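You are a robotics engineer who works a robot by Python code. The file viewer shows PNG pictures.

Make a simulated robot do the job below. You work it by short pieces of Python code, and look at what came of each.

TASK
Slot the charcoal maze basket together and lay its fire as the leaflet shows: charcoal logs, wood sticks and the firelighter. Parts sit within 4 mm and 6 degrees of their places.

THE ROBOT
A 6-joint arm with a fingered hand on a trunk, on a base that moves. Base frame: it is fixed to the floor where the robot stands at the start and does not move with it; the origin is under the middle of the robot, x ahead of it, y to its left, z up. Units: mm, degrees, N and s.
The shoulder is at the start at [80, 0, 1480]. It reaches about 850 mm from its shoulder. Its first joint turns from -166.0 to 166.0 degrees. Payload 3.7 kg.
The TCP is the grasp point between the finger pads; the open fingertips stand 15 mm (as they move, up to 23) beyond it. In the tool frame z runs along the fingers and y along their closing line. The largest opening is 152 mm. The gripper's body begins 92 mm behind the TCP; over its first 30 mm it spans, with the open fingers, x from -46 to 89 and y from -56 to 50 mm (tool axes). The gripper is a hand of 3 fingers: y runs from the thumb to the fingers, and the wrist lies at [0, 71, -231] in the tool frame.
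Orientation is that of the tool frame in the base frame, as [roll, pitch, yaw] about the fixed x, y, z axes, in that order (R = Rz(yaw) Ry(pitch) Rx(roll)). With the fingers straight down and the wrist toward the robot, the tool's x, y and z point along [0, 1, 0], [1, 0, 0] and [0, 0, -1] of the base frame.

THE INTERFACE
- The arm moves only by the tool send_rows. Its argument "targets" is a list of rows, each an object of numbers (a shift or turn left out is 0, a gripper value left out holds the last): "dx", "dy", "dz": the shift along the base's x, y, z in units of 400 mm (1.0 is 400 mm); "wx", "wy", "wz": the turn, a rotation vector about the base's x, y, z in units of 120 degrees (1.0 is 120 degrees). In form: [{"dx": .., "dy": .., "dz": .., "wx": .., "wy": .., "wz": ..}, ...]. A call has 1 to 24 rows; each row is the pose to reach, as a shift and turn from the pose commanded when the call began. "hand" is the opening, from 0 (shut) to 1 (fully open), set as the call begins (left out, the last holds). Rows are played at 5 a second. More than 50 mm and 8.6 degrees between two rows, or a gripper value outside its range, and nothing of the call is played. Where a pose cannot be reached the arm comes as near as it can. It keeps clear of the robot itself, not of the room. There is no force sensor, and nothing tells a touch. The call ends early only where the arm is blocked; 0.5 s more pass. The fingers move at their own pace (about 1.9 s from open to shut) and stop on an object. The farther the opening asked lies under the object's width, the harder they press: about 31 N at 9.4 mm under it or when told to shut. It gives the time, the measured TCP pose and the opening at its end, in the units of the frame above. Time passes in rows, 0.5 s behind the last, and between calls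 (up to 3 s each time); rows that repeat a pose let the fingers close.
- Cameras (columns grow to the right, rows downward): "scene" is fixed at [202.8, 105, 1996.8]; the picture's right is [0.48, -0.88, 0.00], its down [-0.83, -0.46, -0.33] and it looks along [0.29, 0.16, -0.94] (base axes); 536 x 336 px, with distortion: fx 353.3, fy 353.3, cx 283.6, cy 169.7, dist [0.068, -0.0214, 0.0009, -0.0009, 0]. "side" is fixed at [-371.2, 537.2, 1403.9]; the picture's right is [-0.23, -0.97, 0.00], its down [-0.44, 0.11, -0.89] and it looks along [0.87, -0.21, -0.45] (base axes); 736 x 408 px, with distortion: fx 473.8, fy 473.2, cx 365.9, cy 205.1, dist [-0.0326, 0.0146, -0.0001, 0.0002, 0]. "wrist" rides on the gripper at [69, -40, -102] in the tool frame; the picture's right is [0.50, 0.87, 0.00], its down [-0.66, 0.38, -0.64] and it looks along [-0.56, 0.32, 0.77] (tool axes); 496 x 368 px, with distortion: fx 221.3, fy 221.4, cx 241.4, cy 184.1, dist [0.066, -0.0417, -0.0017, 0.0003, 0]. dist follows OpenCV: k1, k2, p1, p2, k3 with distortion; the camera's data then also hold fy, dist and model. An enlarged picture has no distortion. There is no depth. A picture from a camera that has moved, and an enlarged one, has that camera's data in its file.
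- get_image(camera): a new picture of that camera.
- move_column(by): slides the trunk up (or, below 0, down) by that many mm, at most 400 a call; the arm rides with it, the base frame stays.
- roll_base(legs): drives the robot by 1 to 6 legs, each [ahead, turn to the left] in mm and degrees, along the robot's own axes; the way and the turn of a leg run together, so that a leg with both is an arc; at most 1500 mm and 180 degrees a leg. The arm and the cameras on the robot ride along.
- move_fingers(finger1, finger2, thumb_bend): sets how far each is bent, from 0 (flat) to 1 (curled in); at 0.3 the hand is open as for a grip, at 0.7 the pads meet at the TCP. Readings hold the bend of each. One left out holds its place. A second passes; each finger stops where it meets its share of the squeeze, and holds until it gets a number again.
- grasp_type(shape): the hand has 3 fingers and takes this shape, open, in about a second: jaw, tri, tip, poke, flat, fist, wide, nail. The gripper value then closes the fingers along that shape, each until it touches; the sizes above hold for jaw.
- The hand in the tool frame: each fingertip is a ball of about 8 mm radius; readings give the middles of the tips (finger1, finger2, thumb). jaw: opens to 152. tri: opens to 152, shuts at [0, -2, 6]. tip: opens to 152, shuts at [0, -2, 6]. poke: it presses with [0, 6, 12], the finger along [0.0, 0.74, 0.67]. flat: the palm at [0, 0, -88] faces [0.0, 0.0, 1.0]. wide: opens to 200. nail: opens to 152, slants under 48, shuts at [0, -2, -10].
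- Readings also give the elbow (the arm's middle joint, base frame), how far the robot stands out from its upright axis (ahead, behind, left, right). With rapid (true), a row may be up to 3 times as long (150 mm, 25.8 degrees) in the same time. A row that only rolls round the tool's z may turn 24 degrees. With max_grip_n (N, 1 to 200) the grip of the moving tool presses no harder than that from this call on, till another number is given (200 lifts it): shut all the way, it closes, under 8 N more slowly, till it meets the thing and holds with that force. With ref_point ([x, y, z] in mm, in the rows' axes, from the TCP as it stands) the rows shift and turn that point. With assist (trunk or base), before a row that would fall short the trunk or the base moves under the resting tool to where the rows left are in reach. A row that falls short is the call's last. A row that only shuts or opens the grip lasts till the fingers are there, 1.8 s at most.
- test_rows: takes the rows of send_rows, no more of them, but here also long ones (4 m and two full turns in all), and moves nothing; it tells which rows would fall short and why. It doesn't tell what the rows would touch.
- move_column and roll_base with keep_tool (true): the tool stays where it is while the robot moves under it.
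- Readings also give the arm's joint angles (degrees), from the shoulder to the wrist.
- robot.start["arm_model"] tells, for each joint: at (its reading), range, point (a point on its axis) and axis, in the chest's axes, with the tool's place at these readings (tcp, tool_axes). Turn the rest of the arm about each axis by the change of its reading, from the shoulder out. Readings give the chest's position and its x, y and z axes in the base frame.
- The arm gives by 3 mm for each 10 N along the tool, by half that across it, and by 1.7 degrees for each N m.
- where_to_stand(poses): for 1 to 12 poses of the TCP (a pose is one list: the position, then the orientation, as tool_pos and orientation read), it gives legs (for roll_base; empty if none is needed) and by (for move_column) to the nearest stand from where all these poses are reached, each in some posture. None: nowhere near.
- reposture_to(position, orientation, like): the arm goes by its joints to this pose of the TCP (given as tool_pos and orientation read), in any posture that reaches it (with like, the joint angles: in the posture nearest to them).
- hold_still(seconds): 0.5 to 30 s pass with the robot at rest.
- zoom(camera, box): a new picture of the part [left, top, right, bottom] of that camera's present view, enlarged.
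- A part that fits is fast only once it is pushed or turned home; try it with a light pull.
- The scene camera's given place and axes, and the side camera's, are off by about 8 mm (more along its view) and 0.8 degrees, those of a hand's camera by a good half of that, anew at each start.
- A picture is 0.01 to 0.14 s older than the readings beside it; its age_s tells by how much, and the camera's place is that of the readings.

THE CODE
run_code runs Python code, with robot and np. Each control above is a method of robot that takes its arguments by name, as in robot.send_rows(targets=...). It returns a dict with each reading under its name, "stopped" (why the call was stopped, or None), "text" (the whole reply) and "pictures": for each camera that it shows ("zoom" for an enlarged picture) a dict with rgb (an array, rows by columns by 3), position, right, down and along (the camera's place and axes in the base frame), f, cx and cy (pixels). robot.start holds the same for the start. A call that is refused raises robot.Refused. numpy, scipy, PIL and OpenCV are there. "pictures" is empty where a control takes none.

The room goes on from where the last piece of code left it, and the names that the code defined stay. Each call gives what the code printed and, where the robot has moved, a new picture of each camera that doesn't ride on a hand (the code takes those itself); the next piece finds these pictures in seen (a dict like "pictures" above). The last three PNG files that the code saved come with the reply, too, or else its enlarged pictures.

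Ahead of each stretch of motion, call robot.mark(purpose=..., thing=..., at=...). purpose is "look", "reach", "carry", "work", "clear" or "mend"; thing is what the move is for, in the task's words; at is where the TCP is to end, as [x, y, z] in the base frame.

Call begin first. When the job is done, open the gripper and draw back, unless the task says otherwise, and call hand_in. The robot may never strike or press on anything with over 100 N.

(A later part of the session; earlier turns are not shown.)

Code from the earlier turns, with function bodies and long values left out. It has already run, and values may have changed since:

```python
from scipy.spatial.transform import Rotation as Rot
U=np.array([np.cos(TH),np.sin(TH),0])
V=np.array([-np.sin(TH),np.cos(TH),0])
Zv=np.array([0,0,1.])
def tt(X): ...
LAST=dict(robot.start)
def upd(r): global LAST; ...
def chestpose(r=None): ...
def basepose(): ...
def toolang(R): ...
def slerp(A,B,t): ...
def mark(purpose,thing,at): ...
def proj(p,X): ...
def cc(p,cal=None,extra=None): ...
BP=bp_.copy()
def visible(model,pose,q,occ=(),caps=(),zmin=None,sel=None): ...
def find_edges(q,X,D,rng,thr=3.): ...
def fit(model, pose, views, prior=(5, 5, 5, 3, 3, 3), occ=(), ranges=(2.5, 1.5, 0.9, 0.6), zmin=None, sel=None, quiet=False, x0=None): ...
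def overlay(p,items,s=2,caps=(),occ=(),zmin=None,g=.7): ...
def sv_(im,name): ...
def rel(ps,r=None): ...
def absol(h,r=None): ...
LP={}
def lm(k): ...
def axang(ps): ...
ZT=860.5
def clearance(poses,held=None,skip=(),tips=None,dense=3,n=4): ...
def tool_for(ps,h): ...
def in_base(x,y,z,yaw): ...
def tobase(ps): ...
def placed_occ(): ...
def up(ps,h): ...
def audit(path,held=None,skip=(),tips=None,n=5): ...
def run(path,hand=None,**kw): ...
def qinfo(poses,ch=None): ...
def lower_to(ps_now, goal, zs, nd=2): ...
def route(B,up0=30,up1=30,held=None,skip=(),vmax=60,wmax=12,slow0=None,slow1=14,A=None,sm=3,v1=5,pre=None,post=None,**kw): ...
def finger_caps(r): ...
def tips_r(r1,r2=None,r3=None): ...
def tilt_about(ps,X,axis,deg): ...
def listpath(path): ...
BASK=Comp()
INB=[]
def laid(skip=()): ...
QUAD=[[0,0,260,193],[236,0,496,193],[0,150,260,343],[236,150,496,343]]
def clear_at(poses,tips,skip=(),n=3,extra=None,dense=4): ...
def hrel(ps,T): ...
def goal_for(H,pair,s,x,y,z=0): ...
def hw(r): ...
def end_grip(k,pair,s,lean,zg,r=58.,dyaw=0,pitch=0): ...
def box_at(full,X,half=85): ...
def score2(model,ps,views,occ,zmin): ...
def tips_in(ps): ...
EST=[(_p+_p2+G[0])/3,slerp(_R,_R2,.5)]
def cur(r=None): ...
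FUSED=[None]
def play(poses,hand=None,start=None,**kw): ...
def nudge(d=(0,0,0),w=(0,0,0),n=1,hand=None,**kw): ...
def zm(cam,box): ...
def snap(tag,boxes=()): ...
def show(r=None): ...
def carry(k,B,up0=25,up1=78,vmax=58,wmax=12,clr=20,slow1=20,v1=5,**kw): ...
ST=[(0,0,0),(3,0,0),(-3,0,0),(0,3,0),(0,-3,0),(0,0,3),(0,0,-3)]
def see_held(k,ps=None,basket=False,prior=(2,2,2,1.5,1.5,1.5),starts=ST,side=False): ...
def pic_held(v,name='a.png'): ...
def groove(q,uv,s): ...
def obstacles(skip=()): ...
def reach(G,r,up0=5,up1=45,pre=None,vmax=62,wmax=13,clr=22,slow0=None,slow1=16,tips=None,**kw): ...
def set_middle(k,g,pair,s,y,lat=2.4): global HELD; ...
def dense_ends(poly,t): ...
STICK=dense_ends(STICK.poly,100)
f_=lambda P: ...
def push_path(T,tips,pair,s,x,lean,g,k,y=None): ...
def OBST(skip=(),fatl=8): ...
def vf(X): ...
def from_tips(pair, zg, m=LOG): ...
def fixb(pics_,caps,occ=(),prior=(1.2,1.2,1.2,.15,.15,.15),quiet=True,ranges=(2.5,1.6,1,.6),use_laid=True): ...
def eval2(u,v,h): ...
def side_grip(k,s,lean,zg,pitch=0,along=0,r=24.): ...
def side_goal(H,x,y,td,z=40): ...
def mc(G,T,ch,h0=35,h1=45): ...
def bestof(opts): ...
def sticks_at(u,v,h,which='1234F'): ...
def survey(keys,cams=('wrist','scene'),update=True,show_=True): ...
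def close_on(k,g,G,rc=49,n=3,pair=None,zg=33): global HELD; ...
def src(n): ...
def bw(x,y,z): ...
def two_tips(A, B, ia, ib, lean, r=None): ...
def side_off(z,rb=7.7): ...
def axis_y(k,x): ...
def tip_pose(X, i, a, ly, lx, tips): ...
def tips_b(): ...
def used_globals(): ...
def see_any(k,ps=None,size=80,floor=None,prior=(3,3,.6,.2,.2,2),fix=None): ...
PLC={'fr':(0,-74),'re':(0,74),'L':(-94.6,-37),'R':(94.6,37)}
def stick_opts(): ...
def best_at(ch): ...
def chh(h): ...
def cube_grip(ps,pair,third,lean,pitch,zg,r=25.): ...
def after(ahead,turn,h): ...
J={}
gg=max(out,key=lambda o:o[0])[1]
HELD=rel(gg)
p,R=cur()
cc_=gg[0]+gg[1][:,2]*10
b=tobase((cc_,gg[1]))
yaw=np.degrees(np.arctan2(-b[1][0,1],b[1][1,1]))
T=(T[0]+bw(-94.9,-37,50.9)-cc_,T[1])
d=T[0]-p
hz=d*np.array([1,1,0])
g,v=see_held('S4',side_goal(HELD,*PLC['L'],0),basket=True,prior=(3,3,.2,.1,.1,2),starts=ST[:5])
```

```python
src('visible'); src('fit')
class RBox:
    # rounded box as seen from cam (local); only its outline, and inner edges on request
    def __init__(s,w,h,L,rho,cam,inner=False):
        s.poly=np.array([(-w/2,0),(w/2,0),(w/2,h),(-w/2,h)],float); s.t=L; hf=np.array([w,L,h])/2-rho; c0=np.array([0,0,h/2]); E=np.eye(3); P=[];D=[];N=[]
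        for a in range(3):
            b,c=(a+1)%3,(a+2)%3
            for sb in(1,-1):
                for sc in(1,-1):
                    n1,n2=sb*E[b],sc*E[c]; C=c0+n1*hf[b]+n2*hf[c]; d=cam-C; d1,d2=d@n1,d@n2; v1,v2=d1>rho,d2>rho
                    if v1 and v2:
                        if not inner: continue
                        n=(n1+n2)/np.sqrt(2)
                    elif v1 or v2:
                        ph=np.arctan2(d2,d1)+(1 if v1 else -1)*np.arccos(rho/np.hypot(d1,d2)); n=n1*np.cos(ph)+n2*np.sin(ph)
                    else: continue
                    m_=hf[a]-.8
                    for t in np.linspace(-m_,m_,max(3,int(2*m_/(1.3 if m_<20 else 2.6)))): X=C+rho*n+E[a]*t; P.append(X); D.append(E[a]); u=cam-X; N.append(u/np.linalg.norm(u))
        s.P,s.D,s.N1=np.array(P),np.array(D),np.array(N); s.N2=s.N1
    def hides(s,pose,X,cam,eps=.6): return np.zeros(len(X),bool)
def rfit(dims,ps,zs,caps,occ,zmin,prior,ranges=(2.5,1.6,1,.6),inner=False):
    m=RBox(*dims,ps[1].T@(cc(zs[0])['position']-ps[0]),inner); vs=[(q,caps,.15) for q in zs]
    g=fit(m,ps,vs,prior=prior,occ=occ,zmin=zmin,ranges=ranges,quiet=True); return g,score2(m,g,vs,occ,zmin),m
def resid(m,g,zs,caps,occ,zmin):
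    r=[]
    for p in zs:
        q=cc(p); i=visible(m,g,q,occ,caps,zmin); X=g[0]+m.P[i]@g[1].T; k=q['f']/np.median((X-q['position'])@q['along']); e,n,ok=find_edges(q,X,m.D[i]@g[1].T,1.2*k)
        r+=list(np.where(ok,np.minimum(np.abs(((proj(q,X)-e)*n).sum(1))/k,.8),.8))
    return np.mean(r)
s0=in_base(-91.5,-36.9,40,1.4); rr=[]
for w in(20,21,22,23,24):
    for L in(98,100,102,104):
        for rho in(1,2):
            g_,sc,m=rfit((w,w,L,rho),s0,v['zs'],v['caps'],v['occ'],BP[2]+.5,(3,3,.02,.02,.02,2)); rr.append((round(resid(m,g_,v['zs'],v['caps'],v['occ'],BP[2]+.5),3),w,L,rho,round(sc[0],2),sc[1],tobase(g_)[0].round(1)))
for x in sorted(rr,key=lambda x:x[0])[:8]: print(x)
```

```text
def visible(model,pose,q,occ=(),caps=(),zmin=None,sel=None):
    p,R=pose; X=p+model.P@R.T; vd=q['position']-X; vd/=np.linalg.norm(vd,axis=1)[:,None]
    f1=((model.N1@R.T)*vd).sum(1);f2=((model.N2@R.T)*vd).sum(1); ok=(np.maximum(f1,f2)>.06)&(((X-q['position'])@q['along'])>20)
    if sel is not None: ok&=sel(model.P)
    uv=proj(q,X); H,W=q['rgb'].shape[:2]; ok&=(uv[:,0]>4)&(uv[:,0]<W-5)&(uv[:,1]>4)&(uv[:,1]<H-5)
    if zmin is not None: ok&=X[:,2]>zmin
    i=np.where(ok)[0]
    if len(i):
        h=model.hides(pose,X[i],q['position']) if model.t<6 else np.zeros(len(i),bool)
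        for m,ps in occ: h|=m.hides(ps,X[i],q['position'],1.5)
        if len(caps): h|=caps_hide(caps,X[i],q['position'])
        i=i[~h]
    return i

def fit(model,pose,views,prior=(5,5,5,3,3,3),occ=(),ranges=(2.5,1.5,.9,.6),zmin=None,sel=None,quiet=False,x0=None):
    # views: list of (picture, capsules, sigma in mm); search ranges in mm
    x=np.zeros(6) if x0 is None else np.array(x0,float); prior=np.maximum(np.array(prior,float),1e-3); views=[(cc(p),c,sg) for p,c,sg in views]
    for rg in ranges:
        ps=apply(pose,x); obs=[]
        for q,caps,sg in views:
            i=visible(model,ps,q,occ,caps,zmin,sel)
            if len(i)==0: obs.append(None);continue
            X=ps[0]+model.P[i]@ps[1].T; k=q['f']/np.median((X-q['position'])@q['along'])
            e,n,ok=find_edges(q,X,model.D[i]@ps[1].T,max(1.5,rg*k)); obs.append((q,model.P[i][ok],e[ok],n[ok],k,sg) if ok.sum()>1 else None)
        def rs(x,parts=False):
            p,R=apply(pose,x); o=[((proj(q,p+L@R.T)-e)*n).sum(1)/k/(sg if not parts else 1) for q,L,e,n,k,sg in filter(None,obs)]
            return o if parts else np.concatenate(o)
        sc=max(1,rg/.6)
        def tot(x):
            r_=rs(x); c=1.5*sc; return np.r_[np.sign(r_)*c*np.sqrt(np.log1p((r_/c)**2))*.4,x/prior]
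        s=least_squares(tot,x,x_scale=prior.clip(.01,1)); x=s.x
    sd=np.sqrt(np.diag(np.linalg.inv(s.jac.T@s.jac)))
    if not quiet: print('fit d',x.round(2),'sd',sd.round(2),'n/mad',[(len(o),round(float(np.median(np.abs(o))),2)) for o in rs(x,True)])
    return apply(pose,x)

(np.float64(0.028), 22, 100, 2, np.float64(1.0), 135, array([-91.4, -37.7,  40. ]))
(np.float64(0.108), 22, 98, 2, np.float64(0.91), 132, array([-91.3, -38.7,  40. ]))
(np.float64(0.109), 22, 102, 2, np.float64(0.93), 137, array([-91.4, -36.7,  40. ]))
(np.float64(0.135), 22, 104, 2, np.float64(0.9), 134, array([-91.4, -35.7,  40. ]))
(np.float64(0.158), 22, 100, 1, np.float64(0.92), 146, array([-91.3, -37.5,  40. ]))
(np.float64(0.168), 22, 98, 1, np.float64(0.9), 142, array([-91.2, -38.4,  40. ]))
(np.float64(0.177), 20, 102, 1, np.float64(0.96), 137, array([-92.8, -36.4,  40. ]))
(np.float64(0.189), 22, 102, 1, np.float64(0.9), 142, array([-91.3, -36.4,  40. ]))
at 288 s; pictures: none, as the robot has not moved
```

```python
STICK=dense_ends([(-11,0),(11,0),(11,22),(-11,22)],100); DIMS={'S':(22,22,100,2),'F':(28,26,28,2)}
def bpose(g):
    b=tobase(g); y=b[1][:,1]*np.sign(b[1][0,1] if abs(b[1][0,1])>.7 else b[1][1,1]); c=b[0]+b[1][:,2]*11
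    return 'foot %s mid %s yaw %.1f pitch %.1f roll %.1f'%(b[0].round(1),c.round(1),(np.degrees(np.arctan2(y[1],y[0]))+45)%90-45,np.degrees(np.arcsin(y[2])),np.degrees(np.arcsin(b[1][2,0])))
def see_r(k,ps,basket=False,prior=(3,3,.05,.02,.02,2),size=None,starts=((0,0,0),(2,0,0),(-2,0,0),(0,2,0),(0,-2,0),(0,0,2),(0,0,-2)),pic='b.png',carried=False):
    m=lm(k); v=snap(k); caps=finger_caps(LAST); size=size or (80 if k!='F' else 70)
    zs=[zm('wrist',box_at(v['full'],ps[0]+ps[1]@np.array([0,y,13]),size)) for y in((-36,36) if k!='F' else (0,))]
    occ=placed_occ()+[(lm(j),LP[j]) for j in LP if j!=k]
    if basket:
        qs=[zm('wrist',b) for b in QUAD]; oc2=laid([k])+[(m,ps)]; best=None
        for dz in(0,):
            allq,corr=fixb(qs+zs,caps,occ=oc2); sb=score2(BASK,in_base(0,0,0,0),[(q,caps,.1) for q in allq[:4]],oc2,None)
        zs=allq[4:]; v['q']=allq[:4]; dR,t,d=corr
        print('  camera fix',tt(dR@EST[0]+t-EST[0]).round(1),'%.2f deg'%np.degrees(Rot.from_matrix(dR).magnitude()),'score %.2f %d'%sb)
        if sb[0]>.7:
            EST[0]=dR@EST[0]+t; EST[1]=dR@EST[1]
            if carried: ps=(dR@ps[0]+t,dR@ps[1])
    zmin=BP[2]+.5 if basket else ZT+.3; best=None
    for d in starts:
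        if d[2] and prior[2]<.5: continue
        g,sc,mm=rfit(DIMS[k[0]],(ps[0]+ps[1]@np.array(d,float),ps[1]),zs,caps,occ,zmin,prior); e=resid(mm,g,zs,caps,occ,zmin)
        if best is None or e<best[0]: best=(e,g,sc,mm)
        if e<.07: break
    e,g,sc,mm=best
    print(k,'resid %.3f score %.2f %d'%(e,*sc),bpose(g) if basket else 'at %s ang %.1f %s'%(tt(g[0]).round(1),axang(g),bpose(g).split('yaw')[1]),'tips',tips_in(g))
    v.update(g=g,zs=zs,caps=caps,occ=occ,m=mm)
    if pic: sv_(np.hstack([overlay(q,[(mm,g)],s=1.4,caps=caps,occ=occ) for q in zs]),pic)
    return g,v
g,v=see_r('S4',in_base(-91.4,-37.7,40,1.4),basket=True); LP['S4']=g
p,R=cur(); tp=[list(t) for t in LAST['fingertips']]; th=p+R@np.array(tp[2]); print(tips_b(),clear_at([(p,R)],tp,skip=['S4'],n=3))
for tl in(0,4,8):
  for dz in(4,7):
    A=tilt_about((p,R),th,V,tl); A=(A[0]+Zv*dz,A[1]); E=(A[0]-U*5.3,A[1])
    print(tl,dz,clear_at([A,E],tp,skip=['S4'],n=3),[(g[1].T@(A[0]+A[1]@np.array(t)-g[0])).round(1).tolist() for t in tp])
```

```text
camera fix [-0.  0. -0.] 0.00 deg score 0.91 499
S4 resid 0.023 score 1.00 114 foot [-91.4 -37.7  40. ] mid [-91.4 -37.7  51. ] yaw 1.2 pitch 0.0 roll -0.0 tips [[-20.5, -18.1, 16.8], [-19.8, -8.6, 18.6], [19.8, -14.1, 8.3]]
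[[-111.5, -56.2, 56.8], [-111.0, -46.7, 58.6], [-71.4, -51.4, 48.3]] [(-0.9, 'LE', 'th', 0.0), (1.3, 'left', 'f1', 0.0), (5.5, 'dfront', 'th', 0.0)]
0 4 [(-1.8, 'left', 'f1', 1.0), (3.1, 'LE', 'th', 0.0), (6.1, 'dfront', 'th', 0.0)] [[-20.5, -18.1, 20.8], [-19.8, -8.6, 22.6], [19.8, -14.1, 12.3]]
0 7 [(-0.6, 'left', 'f1', 1.0), (6.1, 'LE', 'th', 0.0), (6.6, 'dfront', 'th', 0.0)] [[-20.5, -18.1, 23.8], [-19.8, -8.6, 25.6], [19.8, -14.1, 15.3]]
4 4 [(0.9, 'left', 'f1', 1.0), (3.0, 'LE', 'th', 0.5), (5.4, 'dfront', 'th', 0.0)] [[-19.8, -18.1, 23.6], [-19.0, -8.6, 25.3], [19.8, -14.1, 12.3]]
4 7 [(2.7, 'left', 'f1', 1.0), (5.9, 'dfront', 'th', 0.0), (6.0, 'LE', 'th', 0.5)] [[-19.8, -18.1, 26.6], [-19.0, -8.6, 28.3], [19.8, -14.1, 15.3]]
8 4 [(3.0, 'LE', 'th', 1.0), (4.2, 'left', 'f1', 1.0), (4.8, 'dfront', 'th', 0.0)] [[-18.9, -18.1, 26.3], [-18.0, -8.6, 28.0], [19.8, -14.1, 12.3]]
8 7 [(5.3, 'dfront', 'th', 0.0), (6.0, 'LE', 'th', 1.0), (6.1, 'left', 'f1', 1.0)] [[-18.9, -18.1, 29.3], [-18.0, -8.6, 31.0], [19.8, -14.1, 15.3]]
at 288 s; pictures: b.png
```

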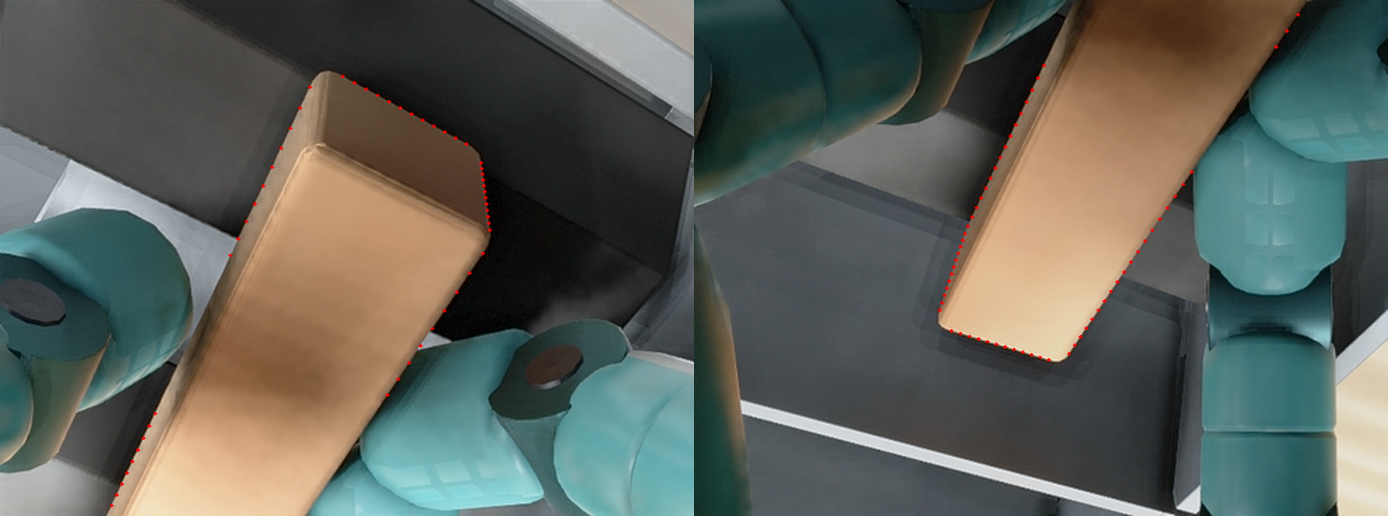

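```python
def tl_(deg,dz,dx): A=tilt_about((p,R),th,V,deg); return (A[0]+Zv*dz+U*dx,A[1])
path=[tl_(3.5,1.5,-.8),tl_(8,3,-1.6),tl_(8,3.2,-3.4),tl_(8,3.2,-5.2)]
print(clearance(path,tips=tp,skip=['S4']))
mark('mend','wood stick',path[-1][0]); run(path); show()
g,v=see_r('S4',in_base(-93.6,-37.7,40,-1.5),basket=True); LP['S4']=g
```

```text
[(-0.4, 'hand', 'LE', 0), (2.0, 'hand', 'left', 0), (5.1, 'hand', 'dfront', 1), (16.0, 'hand', 'front', 0)]
t 288.8 tcp [353.9 472.1 943.3] (read-est [-0.4 -2.   0.9] ) a -91.5 lean [-9.0, 3.3] w 26.2 r [ 5.8  5.5 37.1] q [28.0, -7.4, 0.0, 116.6, -26.5, -92.3, -119.2]
  camera fix [-0.1  0.2  0.3] 0.18 deg score 0.92 475
S4 resid 0.029 score 1.00 98 foot [-95.  -37.8  40. ] mid [-95.  -37.8  51. ] yaw -2.3 pitch 0.0 roll -0.0 tips [[-19.5, -19.3, 25.9], [-19.2, -9.7, 27.6], [18.8, -12.9, 11.8]]
at 289 s; pictures: scene, side, b.png
```

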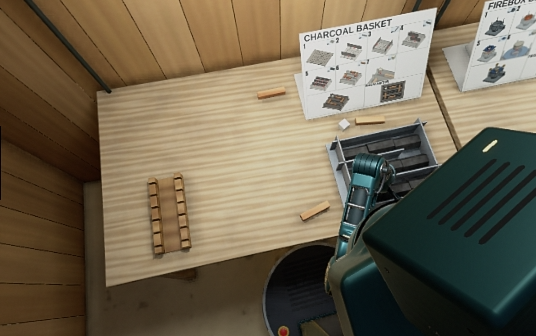

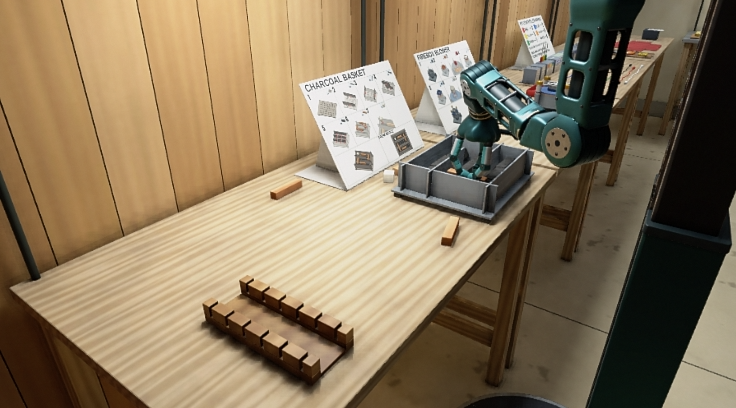

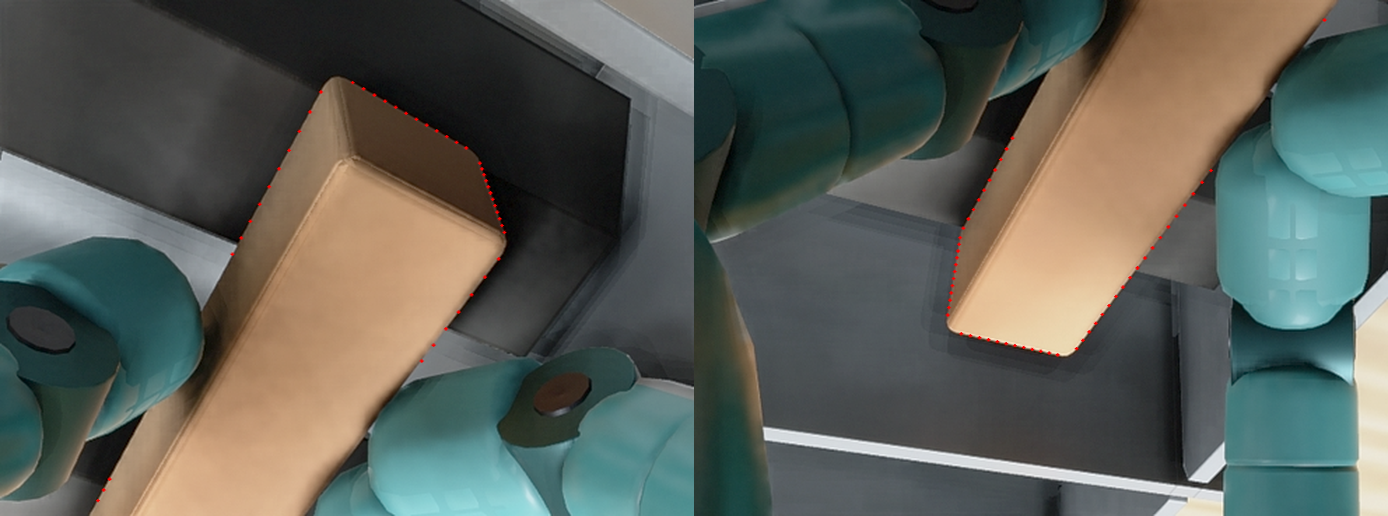

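```python
LP['S1']=(LP['S1'][0]-Zv*.7,LP['S1'][1])
for l in(15,17,19):
    G=end_grip('S1','t1',1,l,12.5,r=66); H=hrel(LP['S1'],G); T=tool_for(goal_for(H,'t1',1,0,-74,40),H)
    print(l,qinfo([G,up(G,35)]),clear_at([G,up(G,80)],tips_r(72),skip=['S1'],n=3),'|',qinfo([T,up(T,45)]),[[c[:3] for c in clear_at([T],tp_,skip=['S1','LG','LE','LH'],n=3)] for tp_ in(tips_r(70),tips_r(63,42,66))])
G=end_grip('S1','t1',1,17,12.5,r=66); p,R=cur()
lift=[(p+U*1.2+Zv*4,R),(p+U*2+Zv*18,R),(p+U*1+Zv*38,R),(p-U*6+Zv*50,R)]
print(clearance(lift,tips=LAST['fingertips'],n=4))
path=route(G,up0=2,up1=40,A=lift[-1],vmax=27,wmax=8,slow1=13,tips=tips_r(72),ob=OBST(),clr=18)
audit(lift+path,tips=tips_r(40),n=2); print(clear_at([lift[-1]]+path,tips_r(72),n=4)); listpath(path)
```

```text
15 m  7.4 J2 -15.2 J6 -107.6 J7  -58.3 D 409 [(3.2, 'table', 'f1', 0.0), (19.3, 'base', 'th', 0.0), (34.7, 'front', 'th', 0.0)] | m 17.4 J2  -0.2 J6  -97.6 J7 -101.7 D 414 [[(3.9, 'drear', 'f2'), (14.5, 'S4', 'f1'), (16.5, 'front', 'f1')], [(18.5, 'front', 'f1'), (19.1, 'S4', 'f1'), (23.4, 'LA', 'f2')]]
17 m  9.2 J2 -16.6 J6 -105.8 J7  -56.9 D 405 [(3.1, 'table', 'f1', 0.0), (19.2, 'base', 'th', 0.0), (33.2, 'front', 'th', 0.2)] | m 18.7 J2  -1.2 J6  -96.3 J7 -101.7 D 410 [[(7.3, 'drear', 'f2'), (14.5, 'S4', 'f1'), (15.7, 'front', 'f1')], [(17.5, 'front', 'f1'), (19.1, 'S4', 'f1'), (25.1, 'dfront', 'f1')]]
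19 m 11.2 J2 -18.1 J6 -103.8 J7  -55.4 D 401 [(3.0, 'table', 'f1', 0.0), (19.2, 'base', 'th', 0.0), (31.6, 'front', 'th', 0.0)] | m 20.1 J2  -2.3 J6  -94.9 J7 -101.6 D 406 [[(10.7, 'drear', 'f2'), (14.5, 'S4', 'f1'), (14.7, 'front', 'f1')], [(16.4, 'front', 'f1'), (19.1, 'S4', 'f1'), (25.1, 'dfront', 'f2')]]
[(0.5, 'hand', 'S4', 0), (3.8, 'hand', 'LE', 0), (5.2, 'hand', 'left', 0), (6.9, 'hand', 'dfront', 0)]
15 rows; margin/jump [5.1, 10.9] J2min -16.7 max lean 17 | every row is in reach
    [(-10.3, 'hand', 'S1', 14), (-9.8, 'hand', 'left', 0)]
[(3.1, 'table', 'f1', 11.0), (3.9, 'S1', 'th', 11.0), (18.9, 'left', 'th', 4.2), (19.2, 'base', 'th', 11.0)]
[331. 473. 996.] -92 10 [  23.   -6.  127.  -29. -104. -120.]
[307. 474. 996.] -93 11 [  18.   -9.  129.  -30. -106. -114.]
[282. 474. 996.] -94 11 [  12.  -10.  131.  -32. -107. -107.]
[257. 474. 996.] -95 12 [   5.  -12.  132.  -33. -109. -100.]
[233. 475. 990.] -96 14 [  -3.  -14.  132.  -35. -110.  -92.]
[217. 475. 972.] -99 15 [  -8.  -15.  129.  -36. -110.  -81.]
[209. 475. 949.] -103 16 [ -12.  -16.  124.  -36. -108.  -71.]
[203. 475. 925.] -106 17 [ -15.  -17.  119.  -35. -106.  -62.]
[203. 475. 911.] -107 17 [ -15.  -17.  116.  -35. -103.  -60.]
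[203. 475. 899.] -107 17 [ -15.  -17.  113.  -34. -101.  -58.]
[203. 475. 889.] -107 17 [-15. -17. 111. -34. -99. -57.]
at 289 s; pictures: scene, side
```

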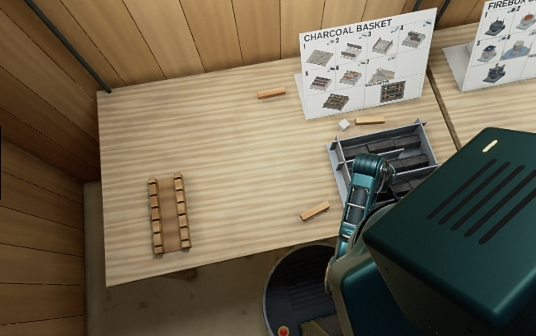

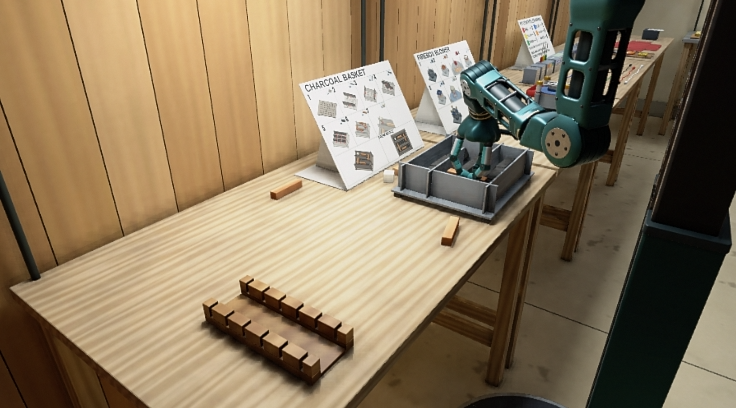

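```python
mark('clear','wood stick',lift[-1][0]); run(lift); show()
g,v=see_r('S4',LP['S4'],basket=True,pic=None); LP['S4']=g
g1,v=see_r('S1',LP['S1'],prior=(3,3,.3,.05,.05,1.5),size=62,pic='a.png'); e=tt(g1[0]-LP['S1'][0]); print(e.round(1))
if np.abs(e).max()<2.5: LP['S1']=g1
G=end_grip('S1','t1',1,17,13,r=66)
path=route(G,up0=2,up1=40,vmax=28,wmax=8,slow1=13,tips=tips_r(74),ob=OBST(),clr=18); ok=audit(path,tips=tips_r(74),n=4)
if ok:
    mark('reach','wood stick',G[0]); run(path,hand=hw(74)); show()
    g,v=see_r('S1',LP['S1'],prior=(3,3,1,.3,.3,1.5))
```

```text
t 290.1 tcp [347.6 472.1 993.7] (read-est [-1.  -1.1  0.9] ) a -91.5 lean [-9.1, 3.2] w 26.2 r [ 5.8  5.5 37.1] q [26.4, -5.2, 0.0, 125.8, -27.8, -103.0, -123.1]
  camera fix [-0.6  1.2 -0.2] 0.05 deg score 0.91 683
S4 resid 0.063 score 1.00 94 foot [-95.  -37.8  40. ] mid [-95.  -37.8  51. ] yaw -2.3 pitch 0.0 roll -0.0 tips [[-26.6, -18.4, 75.8], [-26.2, -8.9, 77.5], [11.8, -12.0, 61.7]]
S1 resid 0.087 score 1.00 187 at [210.7 446.4 860.3] ang 14.7  14.7 pitch 0.0 roll -0.0 tips [[12.4, 134.5, 135.6], [3.4, 137.6, 137.2], [17.5, 173.0, 121.5]]
[ 0.2  0.4 -0.5]
10 rows; margin/jump [5.1, 11.9] J2min -16.7 max lean 17 | every row is in reach
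    [(2.8, 'hand', 'table', 9), (5.4, 'hand', 'S1', 9), (17.3, 'hand', 'base', 9), (18.6, 'hand', 'left', 3)]
t 292.6 tcp [203.8 474.6 889.4] (read-est [ 1.  -1.   1.1] ) a -106.4 lean [-4.2, 16.1] w 131.1 r [74.1 73.9 74.2] q [-15.1, -16.9, 0.0, 111.3, -34.2, -99.6, -57.3]
S1 resid 0.093 score 1.00 127 at [210.5 446.6 860.1] ang 14.7  14.7 pitch 0.0 roll -0.1 tips [[4.7, -63.7, 12.8], [-101.4, -0.0, 44.5], [4.8, 65.0, 12.9]]
at 293 s; pictures: scene, side, a.png, b.png
```

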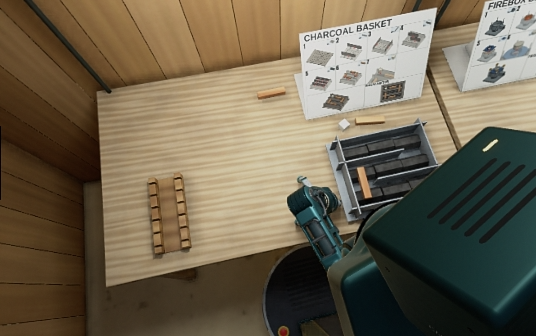

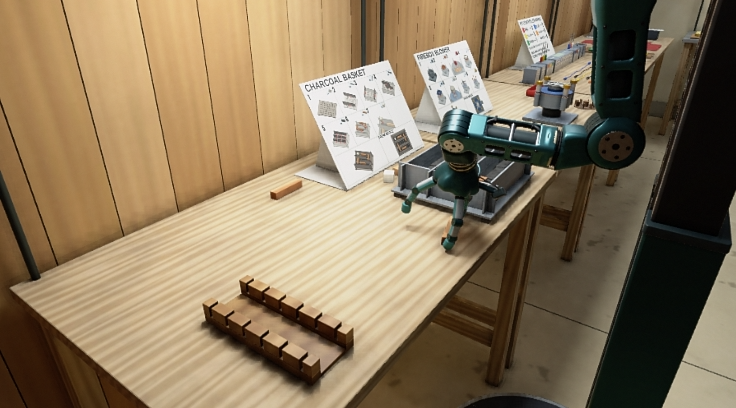

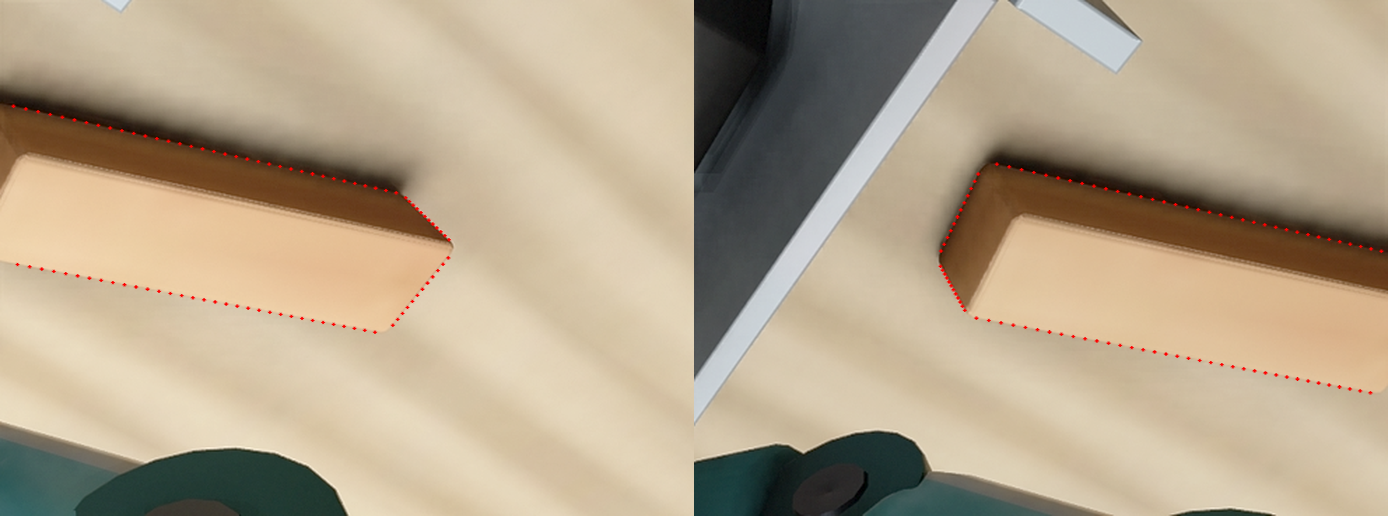

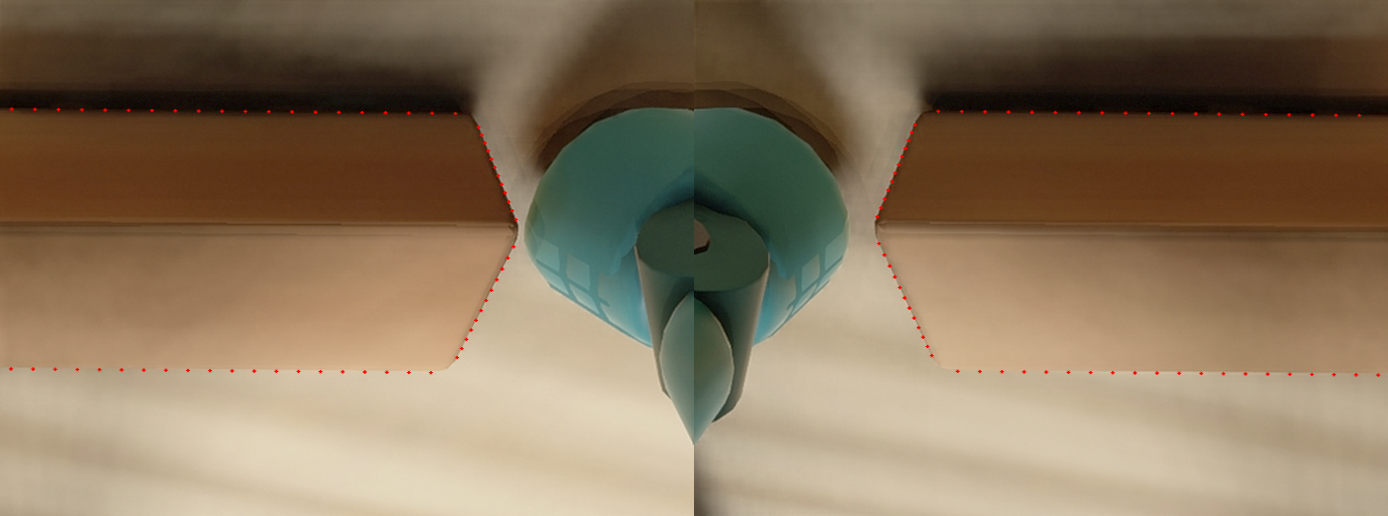

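```python
LP['S1']=g; p,R=cur()
play([(p+g[1][:,1]*-.1*(i+1),R) for i in range(6)],hand=hw(59.5)); show(); print(LAST['bend'],LAST['fingertips'])
g,v=see_r('S1',g,prior=(3,3,1.2,1,3,2)); HELD=rel(g)
gl=goal_for(HELD,'t1',1,0,-74,40); B=tool_for(up(gl,10),HELD)
path,ok=carry('S1',B,up0=45,up1=42); listpath(path)
```

```text
t 294.9 tcp [203.3 474.4 889.4] (read-est [ 0.6 -0.  -0.9] ) a -106.4 lean [-4.2, 16.1] w 100.8 r [62.1 51.6 67.1] q [-15.0, -16.8, 0.0, 111.0, -34.2, -99.4, -57.3]
[0.42, 0.47, 0.42] [[54.2, 30.4, 6.1], [-44.8, 25.6, 6.5], [-0.2, -67.1, 6.2]]
S1 resid 0.082 score 0.95 91 at [212.8 449.3 860.2] ang 13.5  13.5 pitch -0.0 roll -0.5 tips [[3.2, -56.2, 14.1], [-78.1, -4.4, 37.3], [2.2, 55.5, 13.6]]
10 rows; margin/jump [5.2, 13.8] J2min -16.7 max lean 18 | every row is in reach
    [(5.4, 'part', 'table', 0), (9.3, 'part', 'LH', 9), (9.6, 'part', 'LE', 9), (9.7, 'part', 'LG', 9), (10.2, 'hand', 'table', 0), (14.0, 'hand', 'LH', 9)]
    tilt 1
[203. 474. 907.] -106 17 [ -15.  -17.  115.  -35. -103.  -59.]
[205. 475. 940.] -106 17 [ -14.  -17.  122.  -36. -108.  -65.]
[227. 475. 983.] -103 18 [  -8.  -17.  131.  -37. -110.  -77.]
[ 275.  477. 1005.] -106 17 [   6.  -14.  135.  -36. -109.  -90.]
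[ 329.  478. 1005.] -110 17 [  20.  -11.  132.  -33. -105.  -97.]
[ 383.  478. 1003.] -114 17 [  31.   -7.  128.  -31. -102. -103.]
[ 435.  477. 1002.] -118 16 [  40.   -2.  123.  -29.  -99. -107.]
[462. 476. 991.] -120 16 [  44.    0.  118.  -28.  -96. -107.]
[463. 476. 972.] -120 16 [  44.   -1.  115.  -28.  -92. -105.]
[463. 476. 959.] -120 16 [  44.   -1.  112.  -28.  -90. -104.]
at 295 s; pictures: scene, side, b.png
```

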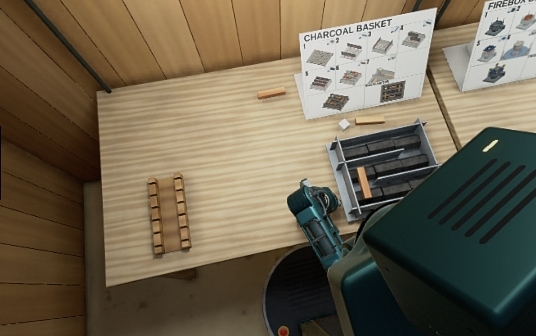

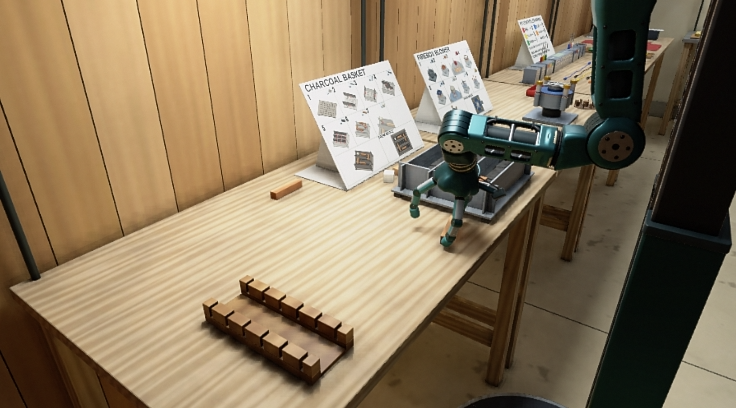

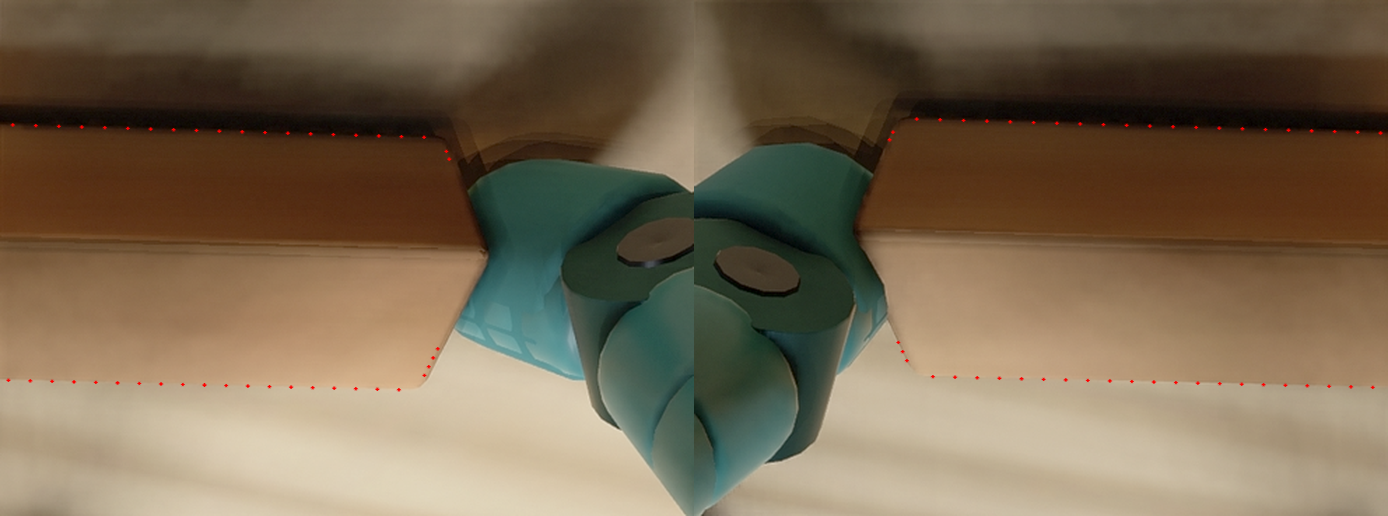

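```python
mark('carry','wood stick',tool_for(gl,HELD)[0]); run(path); show()
g,v=see_r('S1',absol(HELD),basket=True,prior=(2,2,2,1,3,1.5),carried=True)
```

```text
t 297.4 tcp [463.3 475.9 958.7] (read-est [ 0.7 -0.7 -0.3] ) a -119.9 lean [-0.3, 16.3] w 102.7 r [62.1 54.6 66.8] q [44.9, -1.6, 0.0, 112.2, -27.3, -89.1, -104.2]
  camera fix [-0.   0.4 -0.4] 0.11 deg score 0.95 1098
S1 resid 0.036 score 0.98 91 foot [  0.  -74.6  49.5] mid [  0.  -74.6  60.5] yaw -0.3 pitch 0.1 roll -0.1 tips [[2.7, -55.7, 13.5], [-81.7, -4.2, 36.3], [2.5, 55.3, 14.1]]
at 297 s; pictures: scene, side, b.png
```

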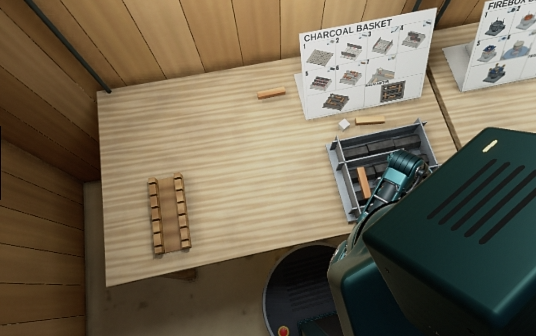

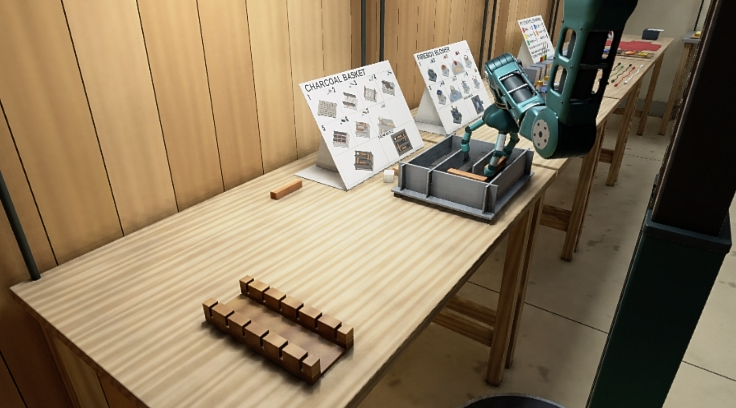

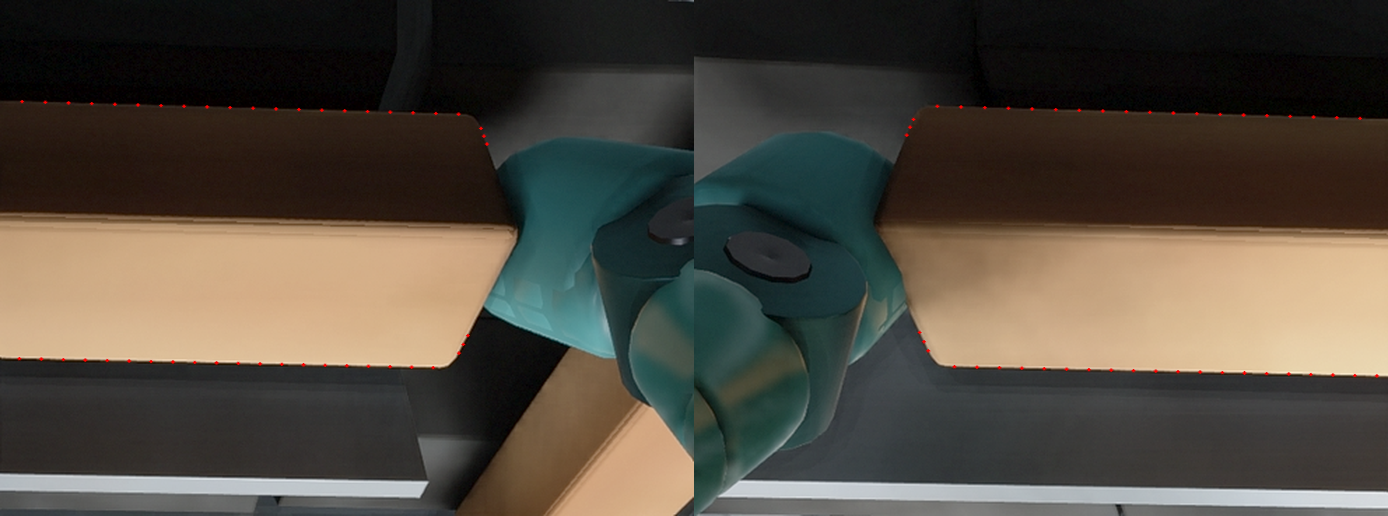

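```python
HELD=rel(g); gl=goal_for(HELD,'t1',1,.3,-73.2,40)
print(clear_at([tool_for(gl,HELD)],tips_r(71),skip=['S1'],n=4))
lower_to(g,gl,[4,.8,0],nd=1); p,R=cur()
play([(p-Zv*.1*(i+1),R) for i in range(3)],hand=hw(71)); show()
INB.append('S1'); LP['S1']=gl
g,v=see_r('S1',gl,basket=True); LP['S1']=g
```

```text
[(2.6, 'LH', 'th', 0.0), (3.3, 'LE', 'f1', 0.0), (7.8, 'drear', 'f2', 0.0), (11.6, 'LG', 'th', 0.0)]
t 300.0 tcp [463.9 477.4 948.1] (read-est [ 1.2 -0.9  0.7] ) a -119.7 lean [-0.6, 16.3] w 126.7 r [71.7 70.4 71.3] q [44.8, -1.8, 0.0, 110.3, -27.2, -87.2, -103.6]
  camera fix [-0.3  0.4  0.5] 0.09 deg score 0.95 1026
S1 resid 0.111 score 0.92 128 foot [  0.5 -73.5  40. ] mid [  0.5 -73.5  51. ] yaw -0.1 pitch -0.0 roll -0.0 tips [[6.5, -64.5, 12.8], [-97.2, -5.3, 42.4], [2.7, 59.6, 13.3]]
at 300 s; pictures: scene, side, b.png
```

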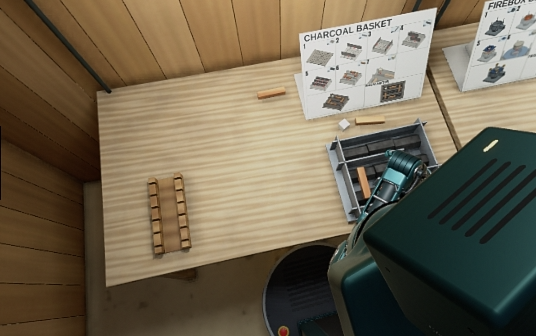

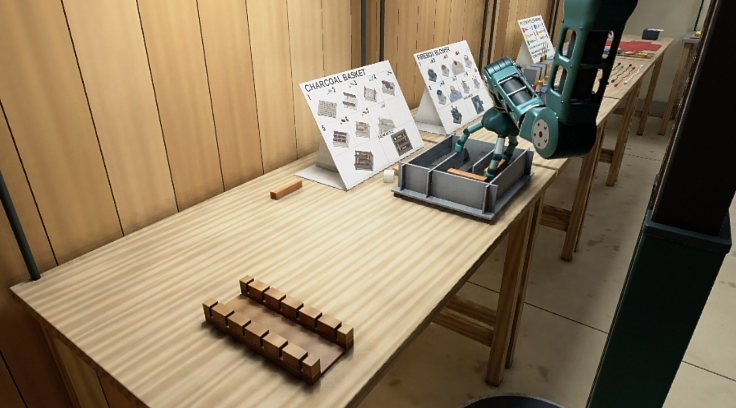

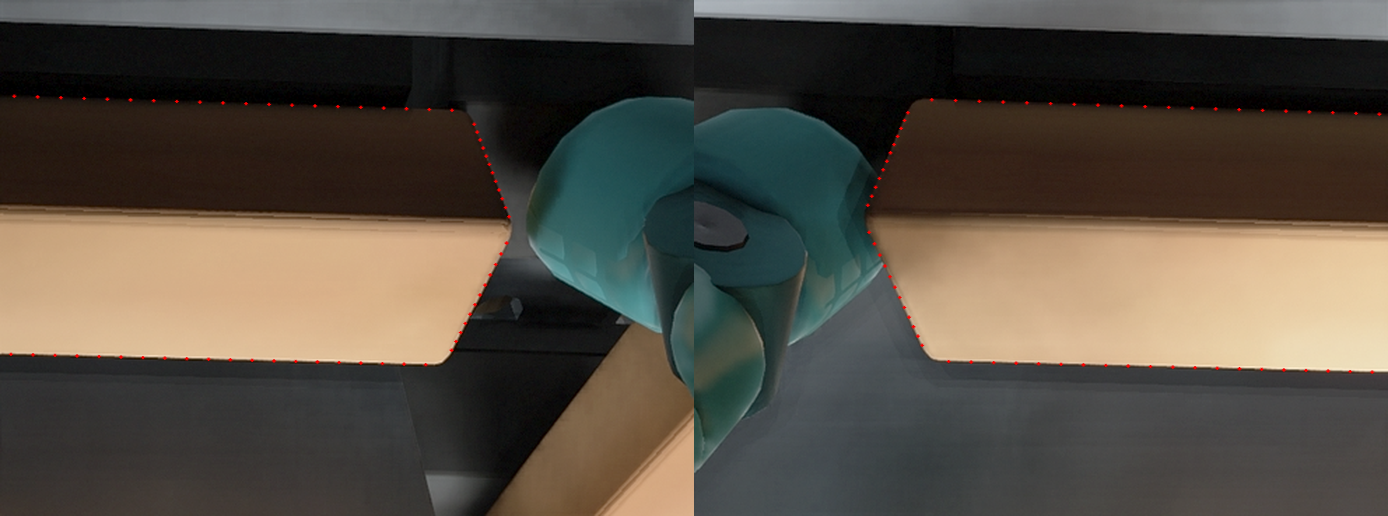

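```python
LP['S2']=(LP['S2'][0]-Zv*.9,LP['S2'][1])
for al in(-14,-7,0):
  for l in(6,9):
    for pt in(0,3):
        G=side_grip('S2',1,l,14.5,pt,along=al,r=25.4); H=hrel(LP['S2'],G); T=tool_for(side_goal(H,*PLC['R'],0),H)
        print(al,l,pt,[c[:3] for c in clear_at([G,up(G,40)],tips_r(35),skip=['S2'],n=2)],[c[:3] for c in clear_at([T,up(T,40)],tips_r(29),skip=['S2'],n=4)])
J['S2']=[]
for l,pt in((9,0),(9,3)):
    G=side_grip('S2',1,l,14.5,pt,along=-10,r=25.4); H=hrel(LP['S2'],G); J['S2'].append((G,tool_for(side_goal(H,*PLC['R'],0),H),(l,pt)))
G=end_grip('S3','12',1,26,13,r=66); H=hrel(LP['S3'],G); J['S3']=[(G,tool_for(goal_for(H,'12',1,0,74,40),H),26)]
rs_=[]
for ah in range(100,241,15):
  for tn in range(-36,1,6):
    for h in(1473,1430):
        ch=after(ah,tn,h); o={}
        for k in J: o[k]=max((lambda r_:(r_[0] if r_[1]<130 else -9,r_[2],x[2]))(mc(x[0],x[1],ch,h0=35 if k=='S2' else 90,h1=45)) for x in J[k])
        rs_.append((min(v_[0] for v_ in o.values()),ah,tn,h,o))
for x in sorted([r_ for r_ in rs_ if r_[3]==1473],key=lambda x:-x[0])[:8]: print(x)
for x in sorted([r_ for r_ in rs_ if r_[3]==1430],key=lambda x:-x[0])[:3]: print(x)
print(basepose())
```

```text
-14 6 0 [(3.4, 'table', 'f1'), (16.2, 'leaflet', 'body')] [(1.8, 'right', 'th'), (3.6, 'LB', 'f2'), (3.6, 'LF', 'f1'), (7.4, 'back', 'f2')]
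-14 6 3 [(1.7, 'table', 'f2'), (22.2, 'leaflet', 'body')] [(1.8, 'right', 'th'), (2.2, 'LB', 'f2'), (5.0, 'LF', 'f1'), (5.7, 'back', 'f2')]
-14 9 0 [(2.1, 'table', 'f1'), (15.2, 'leaflet', 'body')] [(2.5, 'LB', 'f2'), (2.5, 'LF', 'f1'), (3.5, 'right', 'th'), (7.0, 'back', 'f2')]
-14 9 3 [(0.5, 'table', 'f2'), (21.6, 'leaflet', 'body')] [(1.1, 'LB', 'f2'), (3.5, 'right', 'th'), (3.9, 'LF', 'f1'), (4.8, 'back', 'f2')]
-7 6 0 [(3.4, 'table', 'f1'), (9.5, 'leaflet', 'body')] [(1.8, 'right', 'th'), (3.5, 'LF', 'f1'), (3.6, 'LB', 'f2'), (14.0, 'back', 'f2')]
-7 6 3 [(1.7, 'table', 'f2'), (15.3, 'leaflet', 'body')] [(1.8, 'right', 'th'), (2.2, 'LB', 'f2'), (4.9, 'LF', 'f1'), (11.8, 'back', 'f2')]
-7 9 0 [(2.1, 'table', 'f1'), (8.3, 'leaflet', 'body')] [(2.4, 'LF', 'f1'), (2.5, 'LB', 'f2'), (3.5, 'right', 'th'), (13.2, 'back', 'f2')]
-7 9 3 [(0.5, 'table', 'f2'), (14.6, 'leaflet', 'body')] [(1.1, 'LB', 'f2'), (3.5, 'right', 'th'), (3.8, 'LF', 'f1'), (11.2, 'back', 'f2')]
0 6 0 [(2.9, 'leaflet', 'body'), (3.4, 'table', 'f1')] [(1.8, 'right', 'th'), (3.5, 'LF', 'f1'), (3.6, 'LB', 'f2'), (20.4, 'back', 'f2')]
0 6 3 [(1.7, 'table', 'f2'), (8.5, 'leaflet', 'body')] [(1.8, 'right', 'th'), (2.2, 'LB', 'f2'), (4.9, 'LF', 'f1'), (18.3, 'back', 'f2')]
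0 9 0 [(1.3, 'leaflet', 'body'), (2.1, 'table', 'f1')] [(2.4, 'LF', 'f1'), (2.5, 'LB', 'f2'), (3.5, 'right', 'th'), (19.7, 'back', 'f2')]
0 9 3 [(0.5, 'table', 'f2'), (7.6, 'leaflet', 'body')] [(1.1, 'LB', 'f2'), (3.5, 'right', 'th'), (3.8, 'LF', 'f1'), (17.5, 'back', 'f2')]
(10.1, 145, -12, 1473, {'S2': (10.4, -157, (9, 3)), 'S3': (10.1, 110, 26), 'F': (11.7, 117, 0)})
(9.1, 160, -12, 1473, {'S2': (10.6, -157, (9, 3)), 'S3': (9.1, 108, 26), 'F': (10.0, 117, 0)})
(8.3, 175, -12, 1473, {'S2': (10.9, -157, (9, 3)), 'S3': (8.3, 107, 26), 'F': (8.3, 117, 0)})
(8.0, 130, -12, 1473, {'S2': (8.0, -160, (9, 0)), 'S3': (11.3, 111, 26), 'F': (13.6, 117, 0)})
(7.9, 145, -18, 1473, {'S2': (10.5, -156, (9, 0)), 'S3': (7.9, 112, 26), 'F': (10.2, 119, 0)})
(7.9, 205, -6, 1473, {'S2': (8.2, -160, (9, 3)), 'S3': (10.0, 103, 26), 'F': (7.9, 114, 0)})
(7.8, 190, -6, 1473, {'S2': (7.8, -160, (9, 3)), 'S3': (10.4, 104, 26), 'F': (9.1, 114, 0)})
(7.5, 175, -6, 1473, {'S2': (7.5, -161, (9, 3)), 'S3': (11.0, 105, 26), 'F': (10.5, 115, 0)})
(9.6, 115, -24, 1430, {'S2': (9.9, -158, (9, 0)), 'S3': (9.6, 129, 26), 'F': (12.3, 127, 0)})
(9.2, 130, -18, 1430, {'S2': (9.2, -159, (9, 3)), 'S3': (9.8, 125, 26), 'F': (13.8, 126, 0)})
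(9.0, 115, -18, 1430, {'S2': (9.0, -159, (9, 3)), 'S3': (11.3, 126, 26), 'F': (14.2, 125, 0)})
(np.float64(211.908856294465), np.float64(155.8777938770361), np.float64(91.54816425312126))
at 300 s; pictures: none, as the robot has not moved
```

```python
SG2=dict(s=1,lean=8,zg=14.8,pitch=1.5,along=-14,r=25.4); G=side_grip('S2',**SG2); leg=[146.,-14.]
c0_,R0c=chestpose(); chN=after(*leg,c0_[2]); cA=after(1e-6,1e-6,c0_[2])
def ride(ps,a,b): Q=b[1]@a[1].T; return b[0]+Q@(ps[0]-a[0]),Q@ps[1]
Apost=(G[0]+Zv*105-U*25-V*25,G[1]); Apre=ride(Apost,chN,cA); print(tt(Apre[0]).round(),round(toolang(Apre[1])),qinfo([Apre]))
drv=[ride(Apre,cA,after(leg[0]*f,leg[1]*f,c0_[2])) for f in np.linspace(.01,1,6)]; print('drive',clear_at(drv,tips_r(71),n=3))
p,R=cur(); pre=[(p+U*1.8+Zv*5,R),(p+U*2+Zv*36,R)]
path,ok=reach(Apre,71,up0=8,up1=1,pre=pre,slow1=None,v1=14,vmax=64,wmax=13); listpath(path)
```

```text
[-22. 678. 985.] 14 m 10.3 J2  18.5 J6  -61.7 J7 -161.7 D 483
drive [(44.6, 'leaflet', 'body', 5.0), (97.0, 'prop', 'body', 5.0), (99.2, 'S2', 'th', 4.5)]
14 rows; margin/jump [10.3, 8.5] J2min -3.2 max lean 17 | every row is in reach
    [(1.6, 'hand', 'S1', 0), (8.9, 'hand', 'LH', 0), (9.4, 'hand', 'LE', 0), (12.8, 'hand', 'drear', 0), (13.1, 'hand', 'S4', 0)]
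[465. 478. 966.] -120 17 [  45.   -1.  113.  -27.  -91. -105.]
[457. 482. 993.] -117 16 [  43.    0.  118.  -27.  -96. -109.]
[424. 497. 997.] -107 15 [  37.   -1.  121.  -27.  -95. -113.]
[384. 513. 999.] -94 13 [  29.   -3.  123.  -27.  -94. -118.]
[344. 531. 999.] -82 11 [  21.   -3.  123.  -27.  -93. -122.]
[303. 549. 997.] -69 9 [  12.   -3.  122.  -27.  -91. -126.]
[260. 568. 994.] -57 8 [   4.   -2.  120.  -27.  -89. -129.]
[217. 586. 992.] -45 6 [  -4.   -0.  118.  -27.  -86. -133.]
[171. 605. 991.] -32 5 [ -11.    3.  114.  -26.  -83. -138.]
[124. 624. 990.] -20 5 [ -17.    6.  109.  -24.  -78. -143.]
[ 74. 643. 988.] -8 5 [ -23.   10.  103.  -22.  -73. -148.]
[ 29. 660. 987.] 3 6 [ -26.   14.   97.  -19.  -68. -154.]
[ -3. 672. 986.] 10 7 [ -29.   17.   92.  -17.  -64. -159.]
[-22. 678. 985.] 14 8 [ -30.   18.   89.  -16.  -62. -162.]
at 300 s; pictures: scene, side
```

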